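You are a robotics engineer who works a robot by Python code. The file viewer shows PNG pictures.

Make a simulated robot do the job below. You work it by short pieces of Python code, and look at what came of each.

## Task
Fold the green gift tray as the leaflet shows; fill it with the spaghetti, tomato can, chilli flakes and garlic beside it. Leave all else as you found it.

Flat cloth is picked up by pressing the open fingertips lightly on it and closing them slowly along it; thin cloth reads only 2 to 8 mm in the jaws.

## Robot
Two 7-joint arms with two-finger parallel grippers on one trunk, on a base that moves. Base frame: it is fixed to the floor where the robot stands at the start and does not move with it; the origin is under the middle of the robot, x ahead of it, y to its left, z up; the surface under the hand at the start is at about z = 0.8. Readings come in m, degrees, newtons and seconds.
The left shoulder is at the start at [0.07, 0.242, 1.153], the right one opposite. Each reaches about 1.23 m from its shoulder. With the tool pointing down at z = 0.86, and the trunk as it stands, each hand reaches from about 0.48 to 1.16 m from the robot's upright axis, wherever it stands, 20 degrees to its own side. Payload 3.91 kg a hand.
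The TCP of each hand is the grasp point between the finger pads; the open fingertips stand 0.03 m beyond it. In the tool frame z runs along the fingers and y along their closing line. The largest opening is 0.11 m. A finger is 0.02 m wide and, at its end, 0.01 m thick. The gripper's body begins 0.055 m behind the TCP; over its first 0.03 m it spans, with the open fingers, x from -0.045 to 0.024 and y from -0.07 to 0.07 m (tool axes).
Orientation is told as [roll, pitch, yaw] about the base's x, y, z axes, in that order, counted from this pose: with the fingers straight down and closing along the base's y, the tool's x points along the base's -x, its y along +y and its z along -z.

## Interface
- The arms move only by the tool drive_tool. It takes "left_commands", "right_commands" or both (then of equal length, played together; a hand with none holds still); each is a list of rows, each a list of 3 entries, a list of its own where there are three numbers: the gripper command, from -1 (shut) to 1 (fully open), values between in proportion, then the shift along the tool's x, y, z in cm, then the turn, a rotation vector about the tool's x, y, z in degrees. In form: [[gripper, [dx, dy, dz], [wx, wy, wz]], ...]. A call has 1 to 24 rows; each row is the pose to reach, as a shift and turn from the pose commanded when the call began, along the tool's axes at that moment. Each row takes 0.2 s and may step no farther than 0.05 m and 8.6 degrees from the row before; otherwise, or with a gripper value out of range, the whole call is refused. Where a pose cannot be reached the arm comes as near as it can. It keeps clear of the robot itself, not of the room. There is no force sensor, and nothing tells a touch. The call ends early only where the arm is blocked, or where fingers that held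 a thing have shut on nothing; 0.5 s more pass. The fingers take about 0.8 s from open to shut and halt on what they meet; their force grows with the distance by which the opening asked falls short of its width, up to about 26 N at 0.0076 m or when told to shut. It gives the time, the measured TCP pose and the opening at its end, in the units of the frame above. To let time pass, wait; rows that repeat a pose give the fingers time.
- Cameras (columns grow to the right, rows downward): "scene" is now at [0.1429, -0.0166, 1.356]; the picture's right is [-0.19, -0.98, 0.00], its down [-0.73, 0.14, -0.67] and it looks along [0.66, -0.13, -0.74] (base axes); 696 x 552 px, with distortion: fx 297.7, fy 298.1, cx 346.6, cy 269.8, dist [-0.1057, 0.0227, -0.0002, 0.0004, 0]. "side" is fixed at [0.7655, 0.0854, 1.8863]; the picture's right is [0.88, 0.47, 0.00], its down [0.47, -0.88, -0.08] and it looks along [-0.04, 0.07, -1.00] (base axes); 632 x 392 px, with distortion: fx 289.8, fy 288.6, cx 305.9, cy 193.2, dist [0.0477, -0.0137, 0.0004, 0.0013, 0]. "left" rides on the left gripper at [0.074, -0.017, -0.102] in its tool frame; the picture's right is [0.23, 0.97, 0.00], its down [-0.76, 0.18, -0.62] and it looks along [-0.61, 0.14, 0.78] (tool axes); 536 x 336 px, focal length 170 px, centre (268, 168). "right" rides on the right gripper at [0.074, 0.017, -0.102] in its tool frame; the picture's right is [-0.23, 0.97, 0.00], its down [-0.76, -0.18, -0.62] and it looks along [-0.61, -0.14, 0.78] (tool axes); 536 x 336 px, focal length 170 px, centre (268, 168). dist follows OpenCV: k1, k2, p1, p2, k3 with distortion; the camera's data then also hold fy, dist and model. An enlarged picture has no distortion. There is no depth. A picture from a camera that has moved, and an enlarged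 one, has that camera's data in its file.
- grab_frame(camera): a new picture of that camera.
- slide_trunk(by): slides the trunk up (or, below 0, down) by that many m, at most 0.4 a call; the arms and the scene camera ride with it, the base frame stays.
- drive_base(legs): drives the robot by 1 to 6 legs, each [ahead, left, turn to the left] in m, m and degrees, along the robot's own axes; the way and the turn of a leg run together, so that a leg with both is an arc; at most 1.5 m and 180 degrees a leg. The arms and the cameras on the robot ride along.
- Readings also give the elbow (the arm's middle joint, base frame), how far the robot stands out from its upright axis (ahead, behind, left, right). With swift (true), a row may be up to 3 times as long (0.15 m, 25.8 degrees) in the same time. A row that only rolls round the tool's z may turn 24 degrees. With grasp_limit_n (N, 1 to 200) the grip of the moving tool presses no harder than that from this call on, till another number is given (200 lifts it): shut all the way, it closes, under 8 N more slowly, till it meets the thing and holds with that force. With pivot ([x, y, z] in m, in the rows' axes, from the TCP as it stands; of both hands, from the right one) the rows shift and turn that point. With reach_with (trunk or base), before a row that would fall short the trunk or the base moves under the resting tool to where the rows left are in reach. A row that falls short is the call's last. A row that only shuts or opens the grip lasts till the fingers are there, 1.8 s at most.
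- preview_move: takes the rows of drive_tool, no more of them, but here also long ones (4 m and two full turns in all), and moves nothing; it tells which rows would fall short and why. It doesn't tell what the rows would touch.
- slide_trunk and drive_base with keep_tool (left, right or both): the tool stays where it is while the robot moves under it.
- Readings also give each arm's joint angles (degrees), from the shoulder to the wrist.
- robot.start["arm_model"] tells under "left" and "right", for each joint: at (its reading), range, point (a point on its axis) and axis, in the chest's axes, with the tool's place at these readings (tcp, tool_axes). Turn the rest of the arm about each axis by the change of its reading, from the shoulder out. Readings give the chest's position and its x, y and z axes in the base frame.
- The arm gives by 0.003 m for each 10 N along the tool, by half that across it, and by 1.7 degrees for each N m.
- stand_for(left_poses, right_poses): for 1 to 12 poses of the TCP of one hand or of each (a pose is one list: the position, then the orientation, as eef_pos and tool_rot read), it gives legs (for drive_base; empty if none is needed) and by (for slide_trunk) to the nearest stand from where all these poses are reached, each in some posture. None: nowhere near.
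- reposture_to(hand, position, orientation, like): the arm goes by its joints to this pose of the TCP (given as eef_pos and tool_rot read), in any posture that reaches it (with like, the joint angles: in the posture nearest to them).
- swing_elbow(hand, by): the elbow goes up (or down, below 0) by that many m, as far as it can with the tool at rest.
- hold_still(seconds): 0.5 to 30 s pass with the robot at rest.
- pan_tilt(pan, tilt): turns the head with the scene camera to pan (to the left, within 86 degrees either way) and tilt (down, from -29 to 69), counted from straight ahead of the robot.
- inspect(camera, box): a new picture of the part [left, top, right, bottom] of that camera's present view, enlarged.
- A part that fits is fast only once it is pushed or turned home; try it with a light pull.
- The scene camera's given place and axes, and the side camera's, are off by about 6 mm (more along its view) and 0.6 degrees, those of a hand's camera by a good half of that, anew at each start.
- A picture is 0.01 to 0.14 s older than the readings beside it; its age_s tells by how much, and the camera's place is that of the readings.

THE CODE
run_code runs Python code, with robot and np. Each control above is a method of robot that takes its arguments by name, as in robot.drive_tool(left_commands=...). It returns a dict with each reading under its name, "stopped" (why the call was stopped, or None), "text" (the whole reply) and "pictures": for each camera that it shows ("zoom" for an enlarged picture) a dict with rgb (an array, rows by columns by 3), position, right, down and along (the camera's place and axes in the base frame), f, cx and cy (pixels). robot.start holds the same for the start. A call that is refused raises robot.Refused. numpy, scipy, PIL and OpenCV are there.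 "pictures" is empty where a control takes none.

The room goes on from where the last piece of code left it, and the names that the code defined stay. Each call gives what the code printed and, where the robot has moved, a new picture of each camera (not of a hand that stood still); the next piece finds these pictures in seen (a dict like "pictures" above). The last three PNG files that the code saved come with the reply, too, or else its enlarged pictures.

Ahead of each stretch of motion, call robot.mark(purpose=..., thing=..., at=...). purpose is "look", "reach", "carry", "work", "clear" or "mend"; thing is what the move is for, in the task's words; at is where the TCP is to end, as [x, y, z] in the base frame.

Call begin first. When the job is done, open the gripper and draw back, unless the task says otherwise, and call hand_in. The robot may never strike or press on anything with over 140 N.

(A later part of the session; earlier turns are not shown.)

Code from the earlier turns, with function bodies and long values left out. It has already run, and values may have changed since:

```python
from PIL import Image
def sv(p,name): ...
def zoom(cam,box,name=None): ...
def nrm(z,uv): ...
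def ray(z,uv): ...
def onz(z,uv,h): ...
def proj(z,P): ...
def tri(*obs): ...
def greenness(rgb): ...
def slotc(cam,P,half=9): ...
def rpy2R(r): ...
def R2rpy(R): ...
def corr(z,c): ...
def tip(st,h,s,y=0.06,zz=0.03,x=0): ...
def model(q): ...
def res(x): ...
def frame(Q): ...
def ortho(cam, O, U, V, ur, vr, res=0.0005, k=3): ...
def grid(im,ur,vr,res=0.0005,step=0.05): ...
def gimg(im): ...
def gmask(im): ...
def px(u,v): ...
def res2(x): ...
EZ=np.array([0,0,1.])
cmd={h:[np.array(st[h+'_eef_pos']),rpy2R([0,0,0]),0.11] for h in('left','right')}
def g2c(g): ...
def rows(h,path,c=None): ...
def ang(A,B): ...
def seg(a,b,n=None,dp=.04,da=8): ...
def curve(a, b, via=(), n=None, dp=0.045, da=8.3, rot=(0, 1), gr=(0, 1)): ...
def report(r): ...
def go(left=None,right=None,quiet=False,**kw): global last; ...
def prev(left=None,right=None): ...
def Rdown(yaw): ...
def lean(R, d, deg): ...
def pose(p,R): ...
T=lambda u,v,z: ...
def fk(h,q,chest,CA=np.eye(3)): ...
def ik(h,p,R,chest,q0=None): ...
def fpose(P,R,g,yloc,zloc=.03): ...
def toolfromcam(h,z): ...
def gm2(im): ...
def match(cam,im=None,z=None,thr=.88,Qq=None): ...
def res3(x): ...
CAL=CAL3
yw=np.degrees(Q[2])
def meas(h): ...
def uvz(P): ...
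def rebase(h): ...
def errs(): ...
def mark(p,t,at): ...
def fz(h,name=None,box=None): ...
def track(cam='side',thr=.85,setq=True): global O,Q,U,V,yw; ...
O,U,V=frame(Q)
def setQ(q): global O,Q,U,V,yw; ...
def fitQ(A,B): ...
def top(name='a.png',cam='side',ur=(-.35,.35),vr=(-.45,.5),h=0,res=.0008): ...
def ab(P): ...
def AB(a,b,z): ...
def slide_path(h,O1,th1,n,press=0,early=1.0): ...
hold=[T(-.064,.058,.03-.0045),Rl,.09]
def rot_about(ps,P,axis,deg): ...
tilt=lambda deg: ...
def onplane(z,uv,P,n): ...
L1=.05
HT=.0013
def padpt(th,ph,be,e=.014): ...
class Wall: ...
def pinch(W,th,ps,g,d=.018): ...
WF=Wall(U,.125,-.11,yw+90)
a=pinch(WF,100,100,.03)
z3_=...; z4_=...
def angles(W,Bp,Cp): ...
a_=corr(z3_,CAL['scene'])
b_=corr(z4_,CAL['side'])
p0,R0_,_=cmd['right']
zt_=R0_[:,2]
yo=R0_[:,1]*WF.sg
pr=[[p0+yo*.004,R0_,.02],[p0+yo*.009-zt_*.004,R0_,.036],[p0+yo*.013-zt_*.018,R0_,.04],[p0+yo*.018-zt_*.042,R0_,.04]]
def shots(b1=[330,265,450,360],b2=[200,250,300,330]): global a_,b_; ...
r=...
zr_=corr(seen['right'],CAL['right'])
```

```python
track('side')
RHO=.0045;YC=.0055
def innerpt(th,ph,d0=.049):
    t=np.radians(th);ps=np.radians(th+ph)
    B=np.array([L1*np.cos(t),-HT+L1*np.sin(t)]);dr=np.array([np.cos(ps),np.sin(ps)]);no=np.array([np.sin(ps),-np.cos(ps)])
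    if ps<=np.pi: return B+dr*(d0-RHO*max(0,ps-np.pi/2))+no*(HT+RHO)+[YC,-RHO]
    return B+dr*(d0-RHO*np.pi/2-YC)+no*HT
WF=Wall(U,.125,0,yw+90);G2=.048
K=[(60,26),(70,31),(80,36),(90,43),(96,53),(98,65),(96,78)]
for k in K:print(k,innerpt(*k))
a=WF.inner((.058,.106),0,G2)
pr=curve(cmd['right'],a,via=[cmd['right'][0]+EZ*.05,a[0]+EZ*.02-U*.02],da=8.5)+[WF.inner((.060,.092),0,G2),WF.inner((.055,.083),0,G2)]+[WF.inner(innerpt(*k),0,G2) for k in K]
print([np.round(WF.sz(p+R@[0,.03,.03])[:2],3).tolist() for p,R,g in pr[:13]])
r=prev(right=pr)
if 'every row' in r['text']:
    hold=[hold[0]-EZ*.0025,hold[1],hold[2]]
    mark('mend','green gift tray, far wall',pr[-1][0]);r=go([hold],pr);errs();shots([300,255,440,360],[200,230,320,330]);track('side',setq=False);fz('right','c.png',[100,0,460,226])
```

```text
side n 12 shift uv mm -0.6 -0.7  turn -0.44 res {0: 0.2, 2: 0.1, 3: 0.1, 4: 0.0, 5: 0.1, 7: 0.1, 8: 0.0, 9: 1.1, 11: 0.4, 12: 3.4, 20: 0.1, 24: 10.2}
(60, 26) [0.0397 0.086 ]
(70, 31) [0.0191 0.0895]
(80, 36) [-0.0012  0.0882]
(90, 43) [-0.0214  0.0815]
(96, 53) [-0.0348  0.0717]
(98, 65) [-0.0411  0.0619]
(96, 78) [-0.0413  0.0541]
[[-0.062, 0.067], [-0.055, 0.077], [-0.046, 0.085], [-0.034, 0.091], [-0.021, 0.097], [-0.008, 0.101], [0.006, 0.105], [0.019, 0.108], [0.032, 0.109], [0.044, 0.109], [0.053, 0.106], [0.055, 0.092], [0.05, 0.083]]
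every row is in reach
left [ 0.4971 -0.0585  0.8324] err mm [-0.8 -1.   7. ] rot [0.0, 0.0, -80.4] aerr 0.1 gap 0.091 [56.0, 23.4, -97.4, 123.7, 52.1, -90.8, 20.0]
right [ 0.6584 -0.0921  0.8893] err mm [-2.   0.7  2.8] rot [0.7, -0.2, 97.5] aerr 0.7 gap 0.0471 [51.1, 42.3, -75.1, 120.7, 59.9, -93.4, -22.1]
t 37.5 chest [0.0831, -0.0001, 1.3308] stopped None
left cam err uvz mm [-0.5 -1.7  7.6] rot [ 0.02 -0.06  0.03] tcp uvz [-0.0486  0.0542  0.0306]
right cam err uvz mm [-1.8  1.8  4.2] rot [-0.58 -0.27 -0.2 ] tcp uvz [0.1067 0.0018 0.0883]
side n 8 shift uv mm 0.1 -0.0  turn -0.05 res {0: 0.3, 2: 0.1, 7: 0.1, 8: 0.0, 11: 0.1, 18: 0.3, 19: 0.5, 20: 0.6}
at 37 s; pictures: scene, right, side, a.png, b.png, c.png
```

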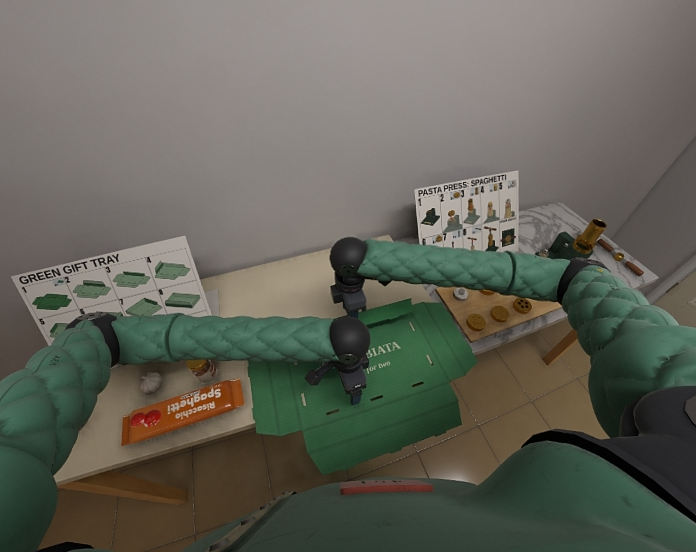

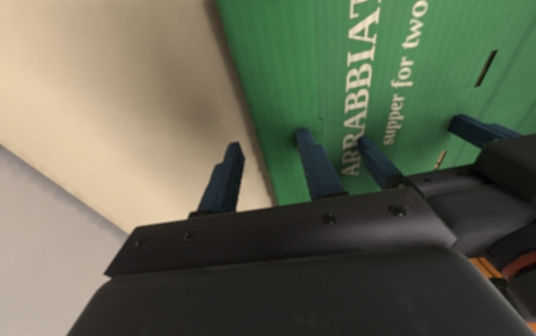

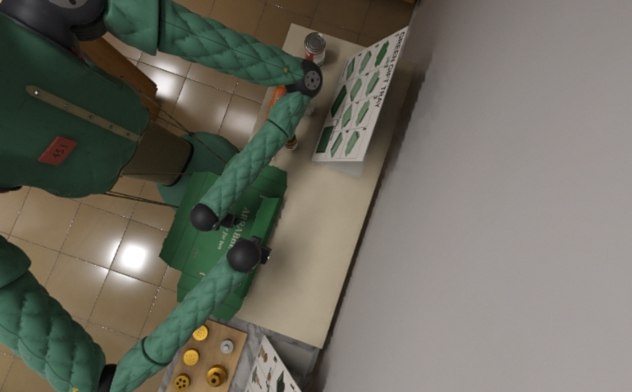

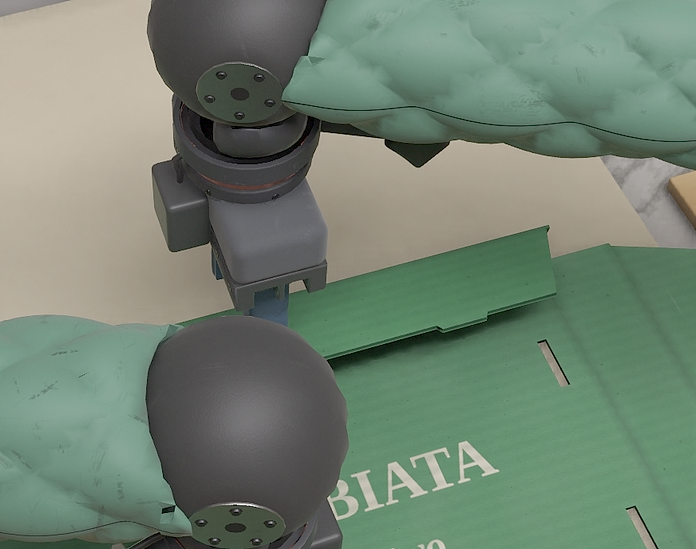

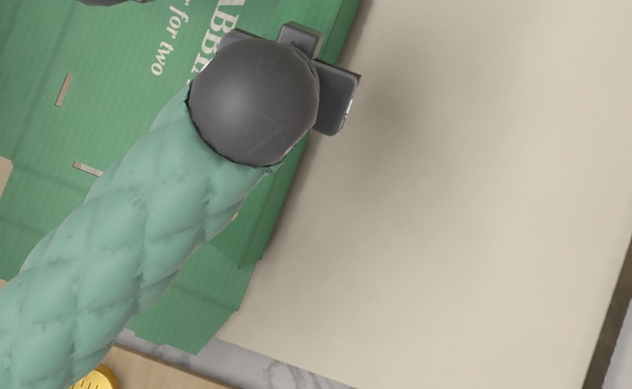

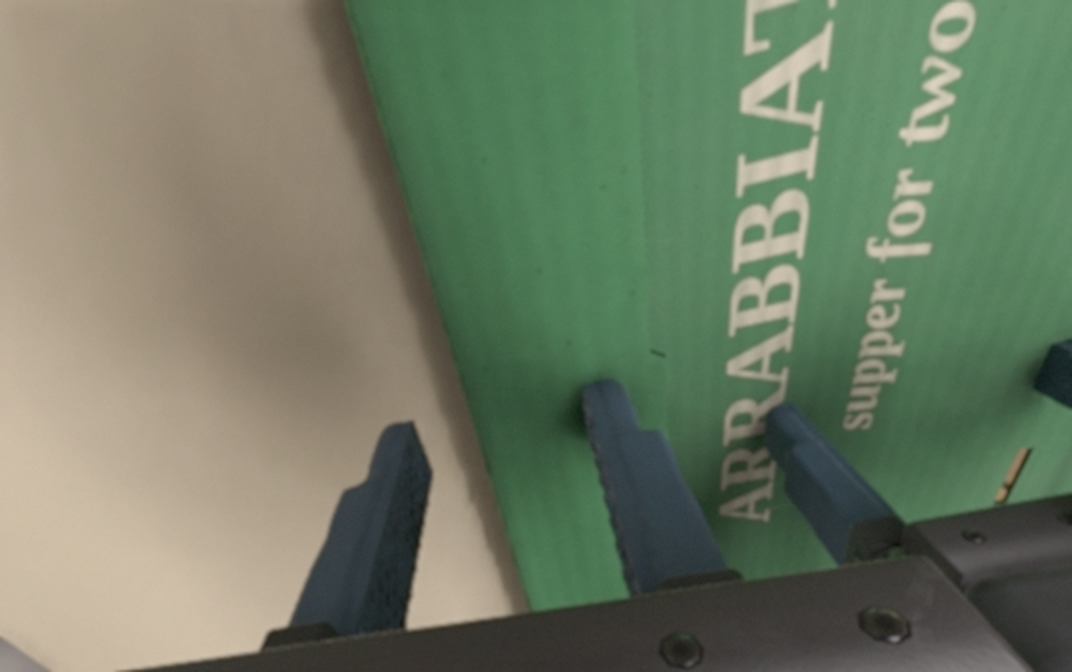

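```python
angles(WF,tri((a_,(549,227)),(b_,(240,268)))[0],onplane(a_,(555,293),T(0,-.167,0),V))
zr_=corr(fz('right','c.png',[100,0,460,226]),CAL['right'])
for nm,uv,h_ in(('B',(455,360),.049),('tabtip',(665,356),.059),('edge',(651,352),.059),('inpad',(584,386),.0575),('outpad',(413,423),.058)):
    print(nm,WF.sz(onz(zr_,np.array(uv)/2,.8024+h_)))
```

```text
B [-0.0094  0.0458 -0.1878] C [-0.0577  0.0546 -0.167 ] th 101 ps 170 ph 68
B [-0.0091  0.049  -0.0184]
tabtip [-0.0647  0.059  -0.0111]
edge [-0.0612  0.059  -0.013 ]
inpad [-0.0431  0.0575 -0.0066]
outpad [ 0.0063  0.058  -0.0065]
at 37 s; pictures: c.png
```

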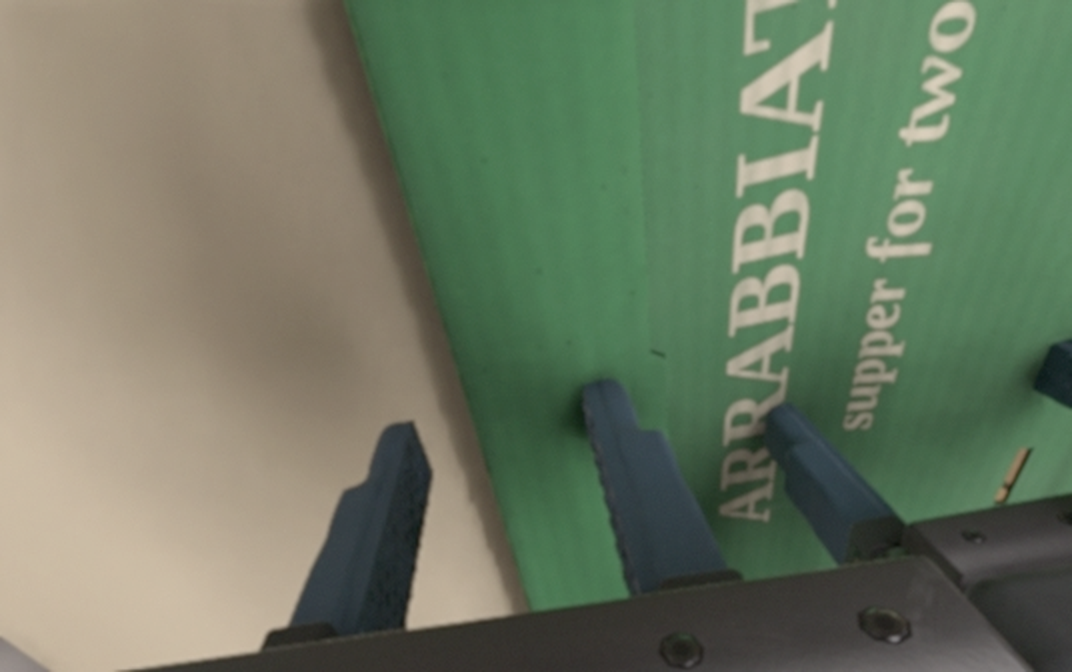

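```python
def strad(W,si,so,z,short=0,be=0):
    R=lean(W.R,W.n,be);return fpose(W.P(((si+so)/2,z)),R,max(0,so-si-.0014-short),0)
pr=[strad(WF,-.0418,.005,.0396),strad(WF,-.0383,.003,.031,.001),strad(WF,-.0336,.003,.0225,.003),strad(WF,-.027,.004,.014,.0045),strad(WF,-.0205,.005,.007,.0055)]
mark('work','green gift tray, far wall',pr[-1][0]);r=go(right=pr);errs();shots([340,275,430,345],[200,230,320,330]);track('side',setq=False);zr_=corr(fz('right','c.png',[100,0,460,226]),CAL['right'])
```

```text
left [ 0.497  -0.0585  0.8324] err mm [-0.9 -1.   7. ] rot [0.0, 0.0, -80.4] aerr 0.1 gap 0.0911 [56.0, 23.4, -97.4, 123.6, 52.2, -90.7, 19.9]
right [ 0.6678 -0.0908  0.8479] err mm [-1.4  0.8  8.5] rot [0.3, 0.1, 97.5] aerr 0.3 gap 0.0208 [49.3, 41.3, -76.5, 117.1, 56.8, -90.7, -23.8]
t 38.9 chest [0.0821, -0.0008, 1.3319] stopped None
left cam err uvz mm [-0.6 -1.7  7.6] rot [ 0.02 -0.07  0.03] tcp uvz [-0.0487  0.0542  0.0306]
right cam err uvz mm [-1.7  1.8  8.5] rot [-0.34  0.17 -0.07] tcp uvz [0.1155 0.0018 0.0455]
side n 9 shift uv mm 0.1 -0.0  turn -0.06 res {0: 0.3, 2: 0.1, 3: 0.1, 7: 0.1, 8: 0.0, 11: 0.1, 18: 0.3, 19: 0.5, 20: 0.8}
at 39 s; pictures: scene, right, side, a.png, b.png, c.png
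```

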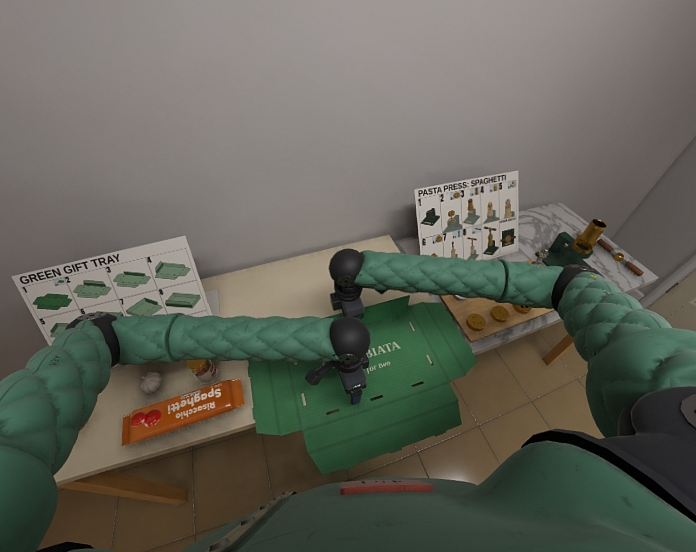

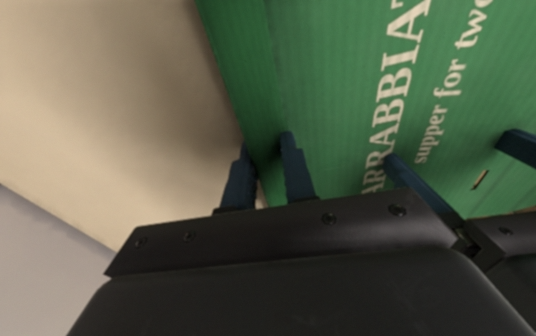

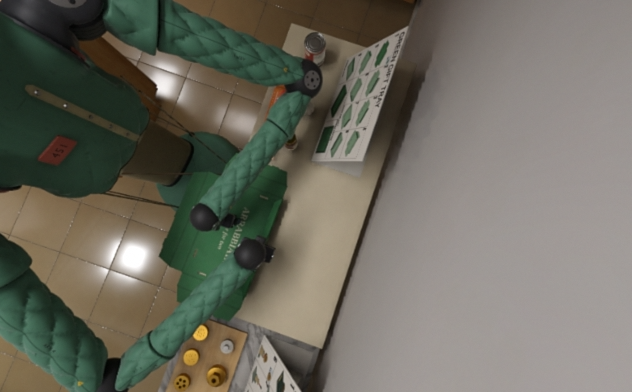

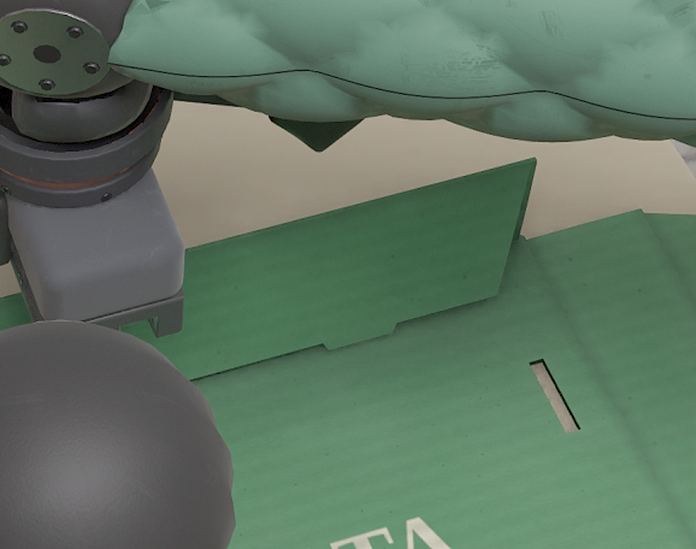

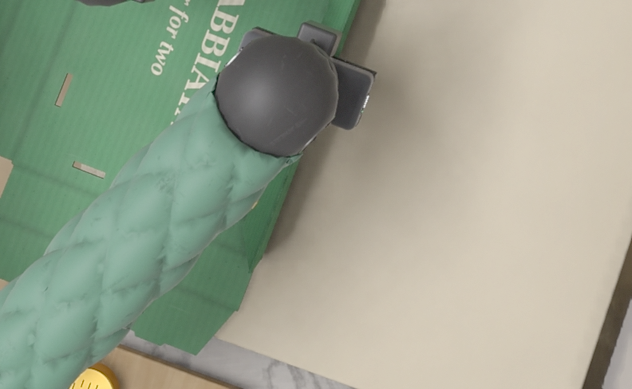

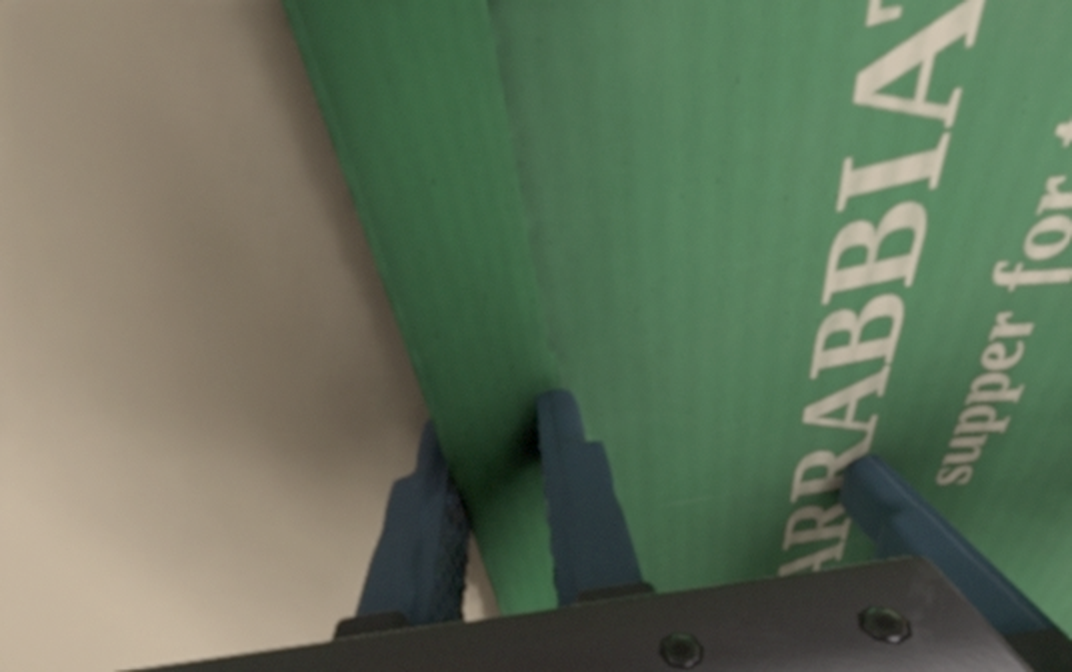

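```python
angles(WF,onplane(a_,(535,159),T(0,-.1875,0),V),onplane(a_,(497,295),T(0,-.1665,0),V))
print([WF.sz(onz(a_,p,.8034)) for p in((329,350),(393,334))])
a=strad(WF,-.017,.004,.009);a[2]=.008
r=go(right=[a,a]);errs();shots([340,275,430,345],[200,230,320,330]);zr_=corr(fz('right','c.png',[100,0,460,226]),CAL['right'])
```

```text
B [ 0.0008  0.0482 -0.1875] C [-0.0254  0.0039 -0.1665] th 89 ps 239 ph 150
[array([-0.0274,  0.001 , -0.0969]), array([-0.0281,  0.001 , -0.1227])]
left [ 0.497  -0.0585  0.8324] err mm [-0.9 -1.   7. ] rot [0.0, 0.0, -80.4] aerr 0.1 gap 0.0911 [56.0, 23.4, -97.3, 123.6, 52.2, -90.8, 20.0]
right [ 0.6684 -0.0917  0.8477] err mm [-2.  -0.2  6.3] rot [1.1, -0.1, 97.8] aerr 1.2 gap 0.0198 [49.4, 41.2, -76.4, 116.7, 57.7, -90.8, -24.3]
t 39.5 chest [0.0822, -0.0007, 1.3316] stopped None
left cam err uvz mm [-0.6 -1.7  7.6] rot [ 0.02 -0.06  0.03] tcp uvz [-0.0487  0.0542  0.0306]
right cam err uvz mm [-2.   0.8  6.8] rot [-1.12 -0.   -0.34] tcp uvz [0.1165 0.0008 0.0458]
at 40 s; pictures: scene, side, a.png, b.png, c.png
```

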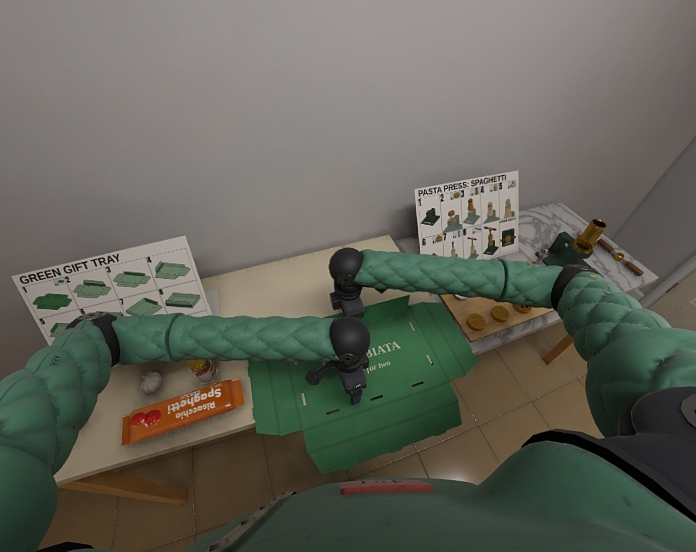

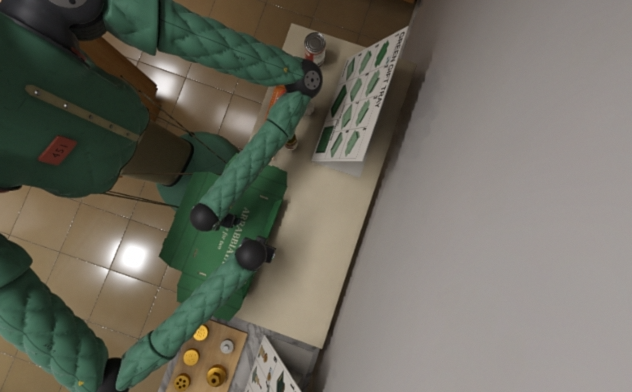

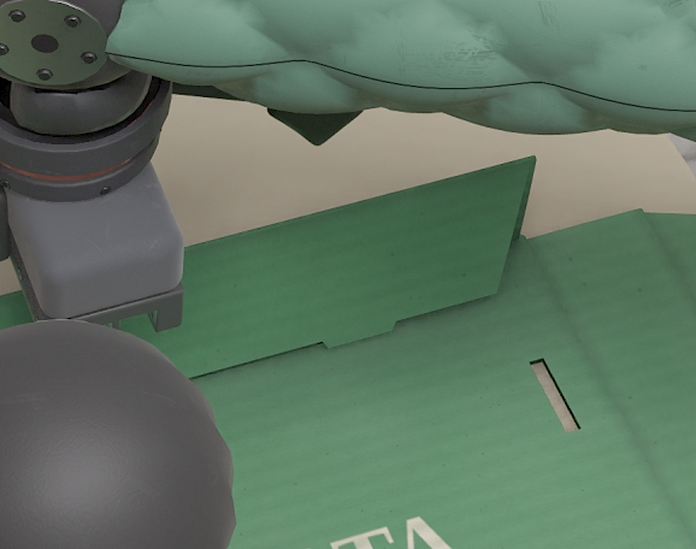

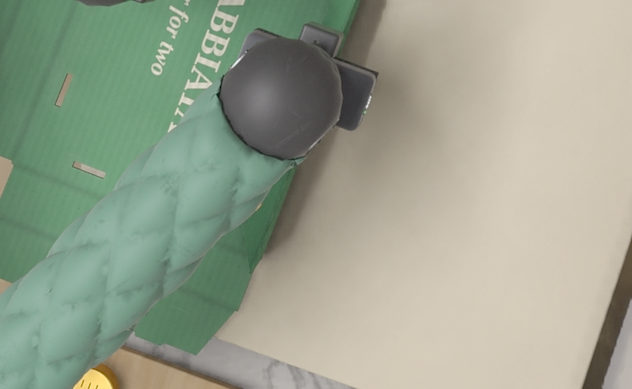

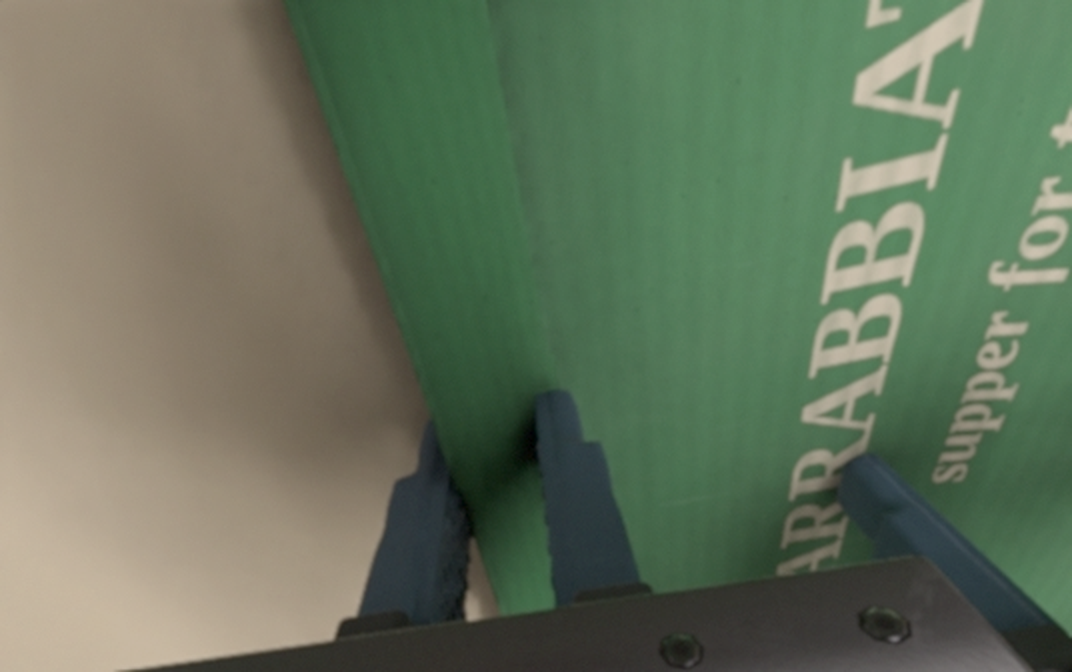

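```python
def sq(W,s,z,be,g=.006): return fpose(W.P((s,z)),lean(W.R,W.n,be),g,0)
r=go(right=[sq(WF,-.0055,.010,3.5),sq(WF,-.0045,.011,7)]);errs();shots([340,275,430,345],[200,230,320,330]);zr_=corr(fz('right','c.png',[100,0,460,226]),CAL['right'])
```

```text
left [ 0.497  -0.0585  0.8324] err mm [-0.9 -1.   7. ] rot [0.0, 0.0, -80.4] aerr 0.1 gap 0.0911 [56.0, 23.4, -97.4, 123.7, 52.2, -90.8, 20.0]
right [ 0.6746 -0.0903  0.8473] err mm [-1.4  0.4  4.1] rot [7.2, -0.1, 97.4] aerr 0.2 gap 0.0146 [50.0, 39.9, -75.6, 113.6, 63.7, -93.3, -26.0]
t 40.5 chest [0.0833, 0.0002, 1.3306] stopped None
left cam err uvz mm [-0.6 -1.7  7.6] rot [ 0.02 -0.07  0.04] tcp uvz [-0.0487  0.0542  0.0306]
right cam err uvz mm [-3.2  3.1  3.1] rot [-0.25 -0.13 -0.16] tcp uvz [0.121  0.0031 0.0439]
at 41 s; pictures: scene, right, side, a.png, b.png, c.png
```

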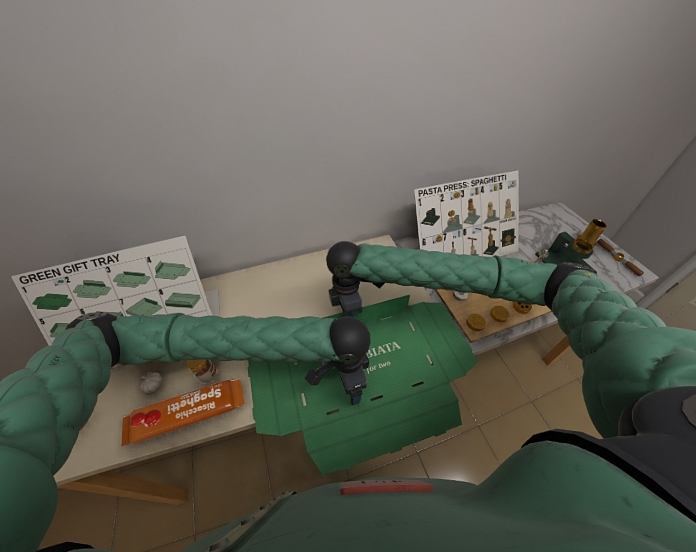

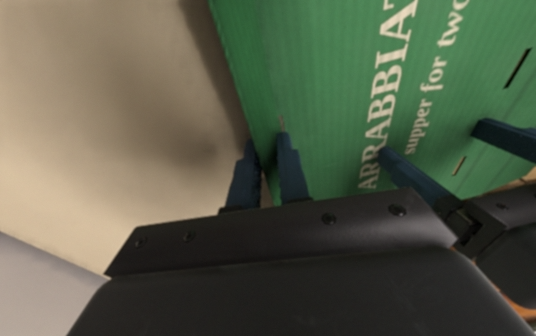

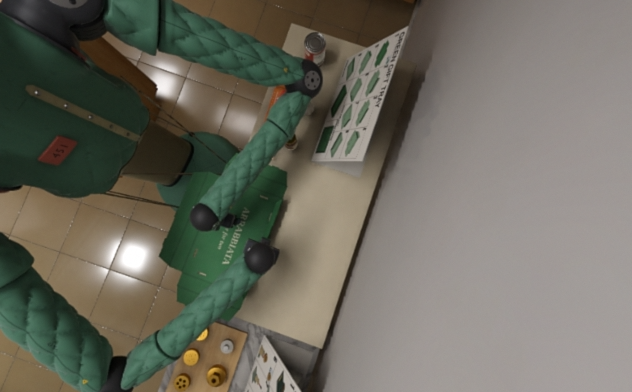

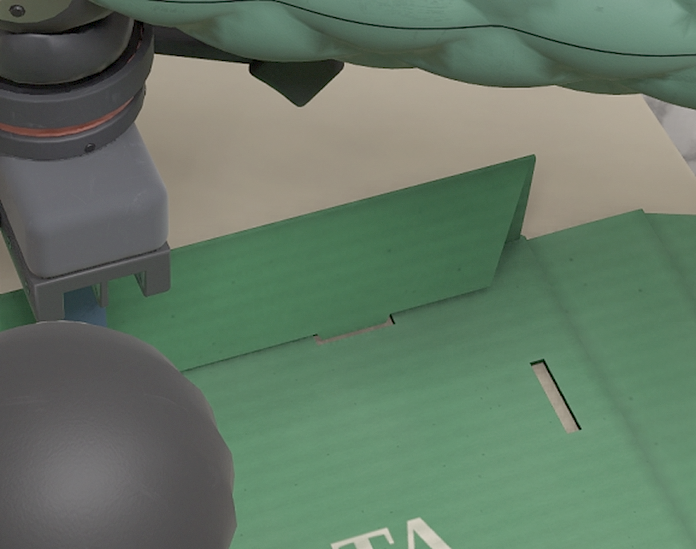

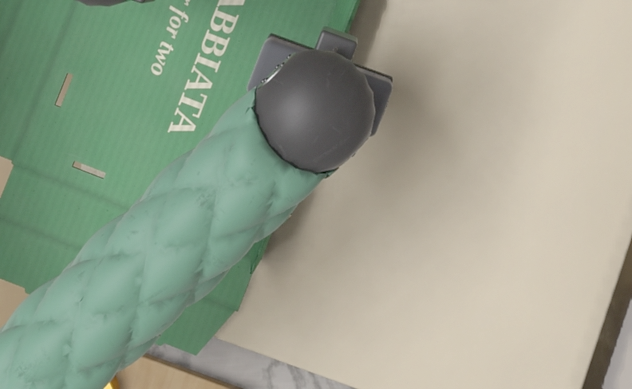

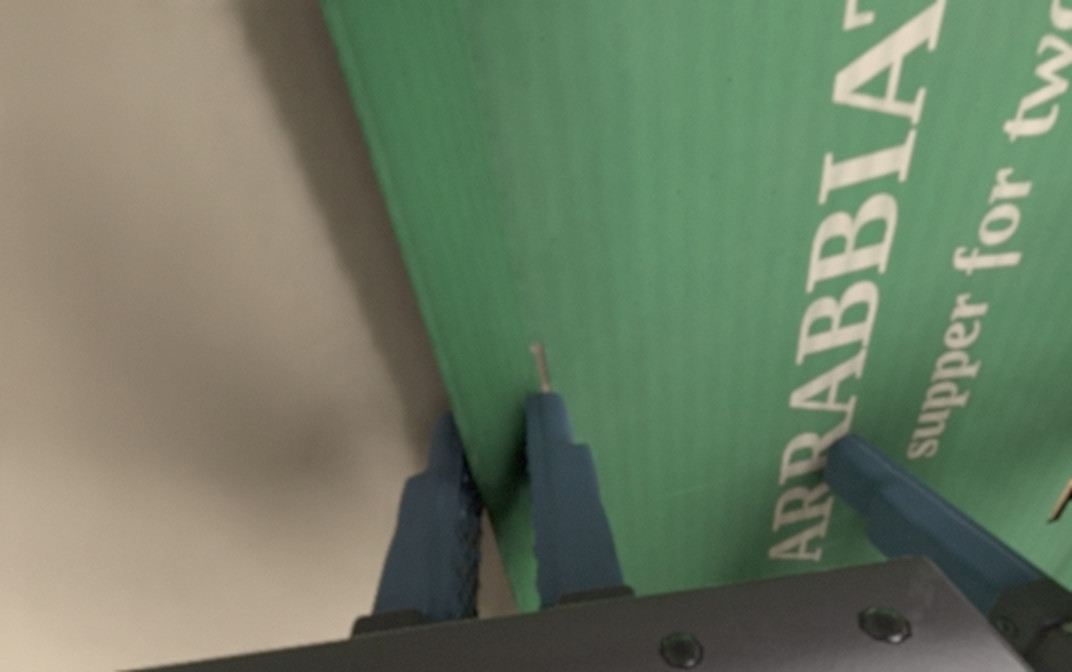

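```python
r=go(right=[sq(WF,-.0065,.010,0),sq(WF,-.0075,.011,0,.016),sq(WF,-.008,.014,0,.026),sq(WF,-.008,.018,0,.036)]);errs();shots([340,275,430,345],[200,230,320,330]);zr_=corr(fz('right','c.png',[100,0,460,226]),CAL['right'])
```

```text
left [ 0.497  -0.0586  0.8324] err mm [-0.9 -1.1  7. ] rot [0.0, 0.0, -80.4] aerr 0.1 gap 0.0911 [56.0, 23.4, -97.4, 123.8, 52.1, -90.9, 20.1]
right [ 0.6681 -0.0913  0.85  ] err mm [-0.8  0.4 -0.4] rot [0.0, 0.0, 97.5] aerr 0.1 gap 0.0359 [49.3, 41.5, -76.3, 117.6, 56.5, -90.7, -23.6]
t 41.8 chest [0.0854, -0.0004, 1.3311] stopped None
left cam err uvz mm [-0.6 -1.7  7.6] rot [ 0.03 -0.05  0.03] tcp uvz [-0.0488  0.0541  0.0306]
right cam err uvz mm [-1.3  1.3 -0.9] rot [ 0.22  0.09 -0.12] tcp uvz [0.1157 0.0013 0.0471]
at 42 s; pictures: scene, right, side, a.png, b.png, c.png
```

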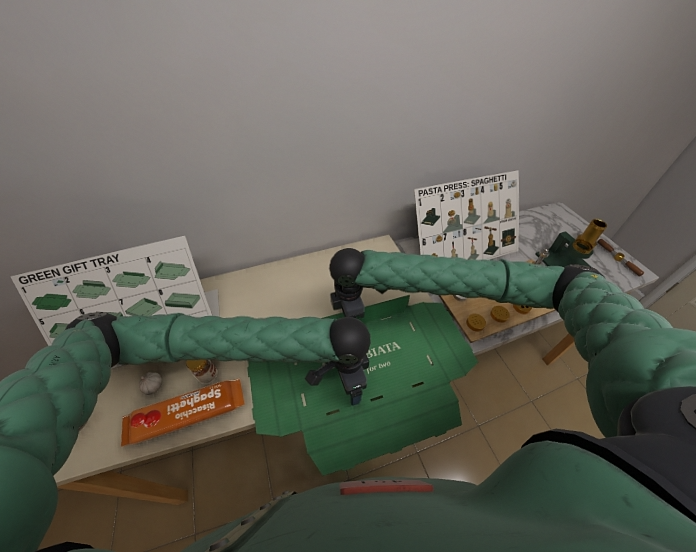

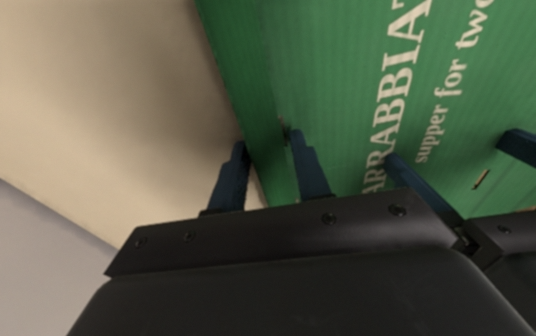

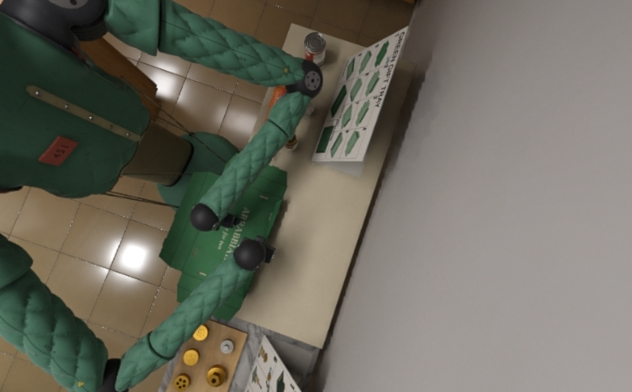

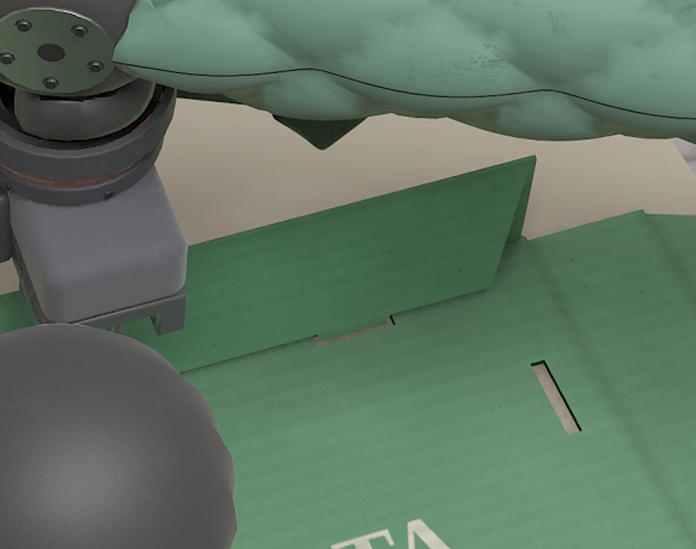

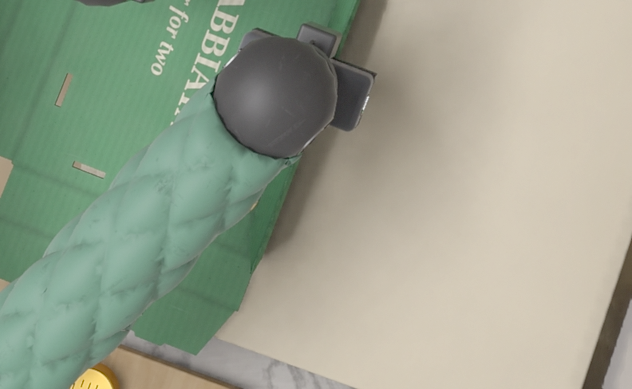

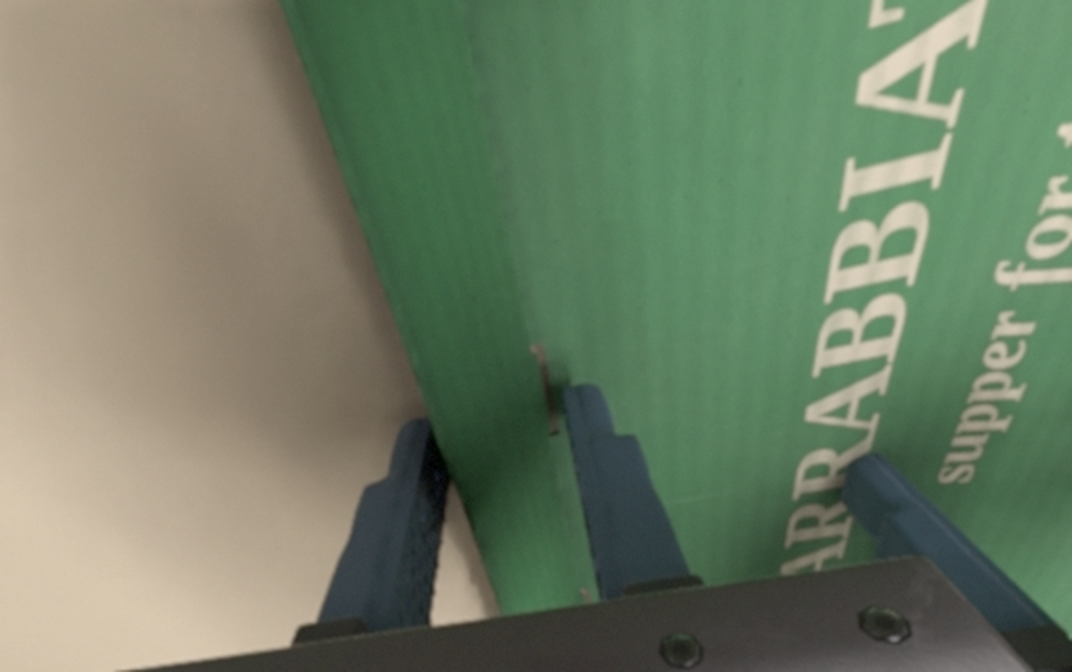

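```python
track('side')
cmd['right'][0]=cmd['right'][0]+U*-.0008+V*.001+EZ*-.0007
cmd['left'][0]=cmd['left'][0]+U*-.0007+V*-.0012
def grip_wall(W,g,be=21,z=.012): return fpose(W.P((-.0078,z)),lean(W.R,W.n,be),g,0)
gw=grip_wall(WF,.004);LIFT=EZ*.03-U*.006
pr=seg(cmd['right'],grip_wall(WF,.028),3)+[grip_wall(WF,.015),gw]
pr+=curve(gw,[gw[0]+LIFT,gw[1],gw[2]],n=4)
def backpt(th,ph,be,e=.012,Lc=.0545,tb=.0105):
    t=np.radians(th);ps=np.radians(th+ph);b=np.radians(be)
    B=np.array([L1*np.cos(t),-HT+L1*np.sin(t)]);dr=np.array([np.cos(ps),np.sin(ps)]);no=np.array([np.sin(ps),-np.cos(ps)])
    ax=np.array([np.sin(b),np.cos(b)]);yo=np.array([np.cos(b),-np.sin(b)])
    rel=ps+b-np.pi/2
    if rel<0: return B+dr*Lc+no*HT-e*ax+(YC+RHO)*yo
    d0=Lc-e+RHO
    if rel<=np.pi/2: return B+dr*(d0-RHO*rel)+no*(HT+RHO)+YC*yo-RHO*ax
    return B+dr*(d0-RHO*np.pi/2-YC)+no*HT
WL=Wall(V,.19,0,yw);WL.off=-.057*(WL.t@U);WL.A=WL.A-U*.006
rdy=WL.inner(backpt(0,0,35)+[.010,.03],35,0.002)
up=[cmd['left'][0]+EZ*.025,cmd['left'][1],.09]
pl=[up]+curve(up,rdy,via=[up[0]+EZ*.06,rdy[0]+EZ*.09+V*.01],da=8.5,gr=(0,.7))
print(len(pl),[np.round(uvz(p+R@[0,0,.03]),3).tolist() for p,R,g in pl],ab(rdy[0]))
r=prev(pl,pr)
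if 'every row' in r['text']:
    mark('reach','green gift tray, left flap',rdy[0]);r=go(pl,pr);errs();shots([215,320,355,450],[190,140,310,220]);zl_=corr(fz('left','c.png',[100,30,400,220]),CAL['left'])
```

```text
side n 9 shift uv mm 0.0 -0.1  turn -0.06 res {0: 0.2, 2: 0.1, 3: 0.1, 7: 0.1, 8: 0.0, 11: 0.1, 18: 0.3, 19: 0.6, 20: 0.6}
15 [[-0.049, 0.055, 0.018], [-0.05, 0.059, 0.032], [-0.051, 0.073, 0.044], [-0.053, 0.092, 0.053], [-0.055, 0.113, 0.06], [-0.057, 0.137, 0.065], [-0.058, 0.161, 0.068], [-0.06, 0.187, 0.07], [-0.061, 0.212, 0.069], [-0.062, 0.237, 0.067], [-0.063, 0.261, 0.062], [-0.063, 0.281, 0.053], [-0.064, 0.298, 0.041], [-0.064, 0.307, 0.026], [-0.063, 0.307, 0.011]] [0.0174 0.5976 0.8378]
every row is in reach
left [0.4485 0.2093 0.8394] err mm [-0.6  2.3  1.6] rot [-35.0, 0.2, 7.2] aerr 0.2 gap 0.0001 [27.3, 71.0, -74.6, 137.4, 55.7, -41.8, 68.6]
right [ 0.6753 -0.0913  0.8734] err mm [ 1.5 -0.3  1. ] rot [21.0, 0.0, 97.4] aerr 0.0 gap 0.0098 [52.2, 38.2, -74.3, 109.0, 77.9, -100.6, -27.3]
t 45.8 chest [0.0829, 0.0032, 1.3319] stopped None
left cam err uvz mm [0.4 1.4 2.2] rot [0.02 0.16 0.06] tcp uvz [-0.0626  0.3258  0.0376]
right cam err uvz mm [0.1 0.2 0.7] rot [-0.09  0.01  0.02] tcp uvz [0.122  0.0004 0.0707]
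at 46 s; pictures: scene, right, left, side, a.png, b.png, c.png
```

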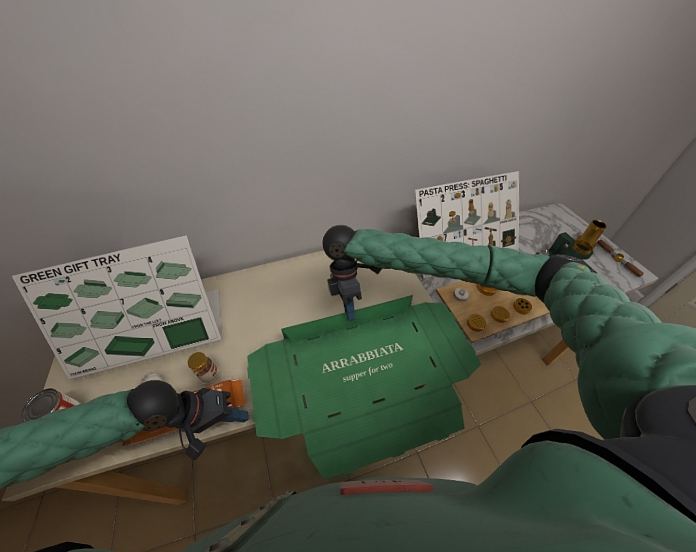

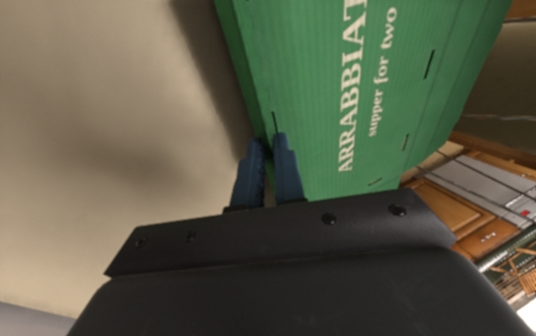

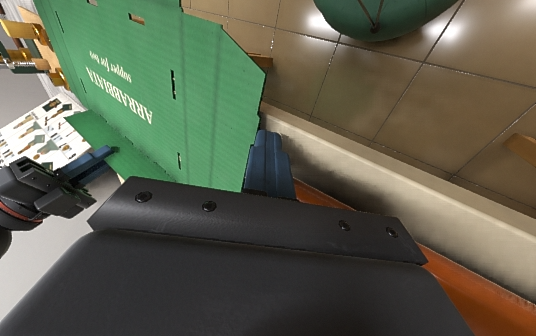

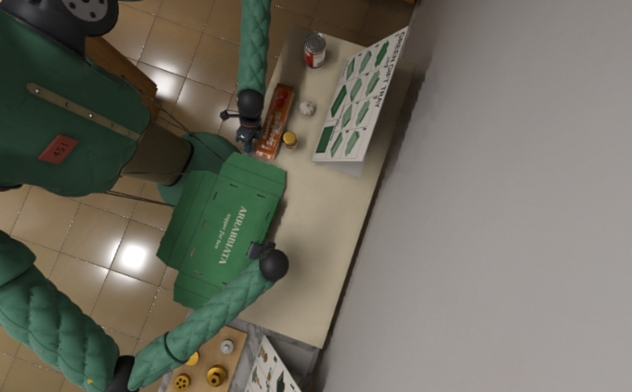

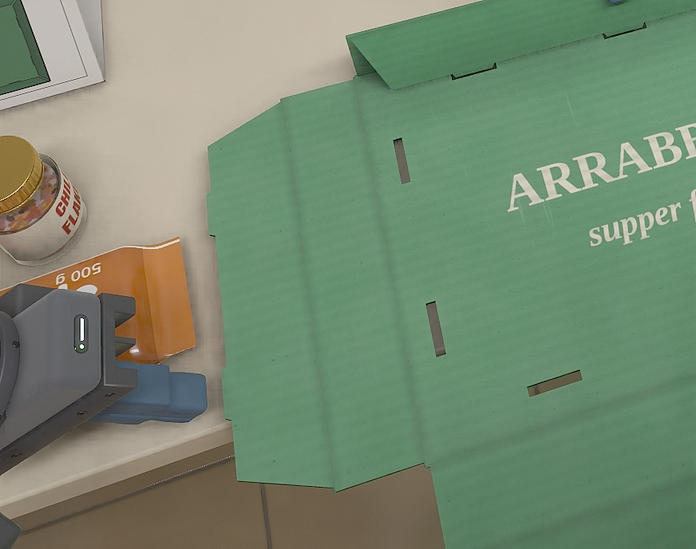

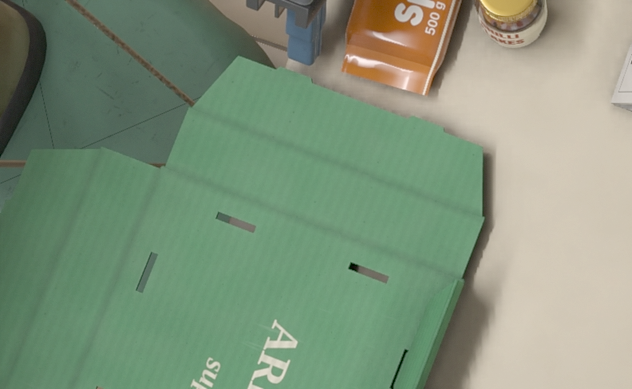

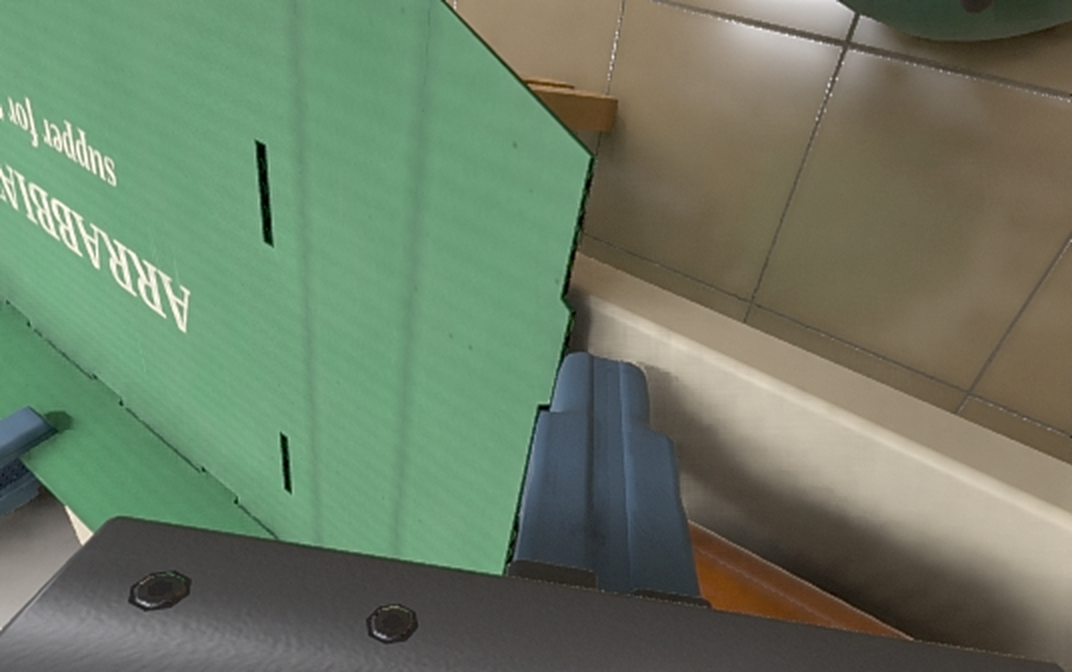

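```python
for nm,pa,pb,pc in(('cornerC near',(238,480),(239,57),(591,155)),('slot near',(436,328),(236,222),(264,193)),('slot far',(402,161),(369,273),(285,462)),('tabnear',(225,417),(281,67),(570,310)),('cornerC far',(208,148),(483,148),None),('slotN1',(555,383),(147,272),None)):
    ob=[(a_,pa),(b_,pb)]+([(zl_,np.array(pc)/2)] if pc else [])
    P,e=tri(*ob);print(nm,uvz(P),np.round(e,4))
p,R=meas('left');print('pad edge',uvz(p+R@[0,0,.03]))
shots([300,270,490,420],[160,230,310,325]);zr_=corr(fz('right','c.png',[180,80,400,220]),CAL['right'])
```

```text
cornerC near [-0.1104  0.2904  0.0082] [0.0006 0.0009 0.0011]
slot near [-0.0643  0.1701  0.0099] [0.0003 0.0008 0.001 ]
slot far [0.0455 0.1696 0.0125] [0.0007 0.001  0.001 ]
tabnear [-0.0765  0.2942  0.0094] [0.0008 0.0008 0.0014]
cornerC far [0.0931 0.2907 0.0109] [0.0007 0.0007]
slotN1 [-0.1139  0.1106  0.0075] [0. 0.]
pad edge [-0.0627  0.3086  0.013 ]
at 46 s; pictures: a.png, b.png, c.png
```

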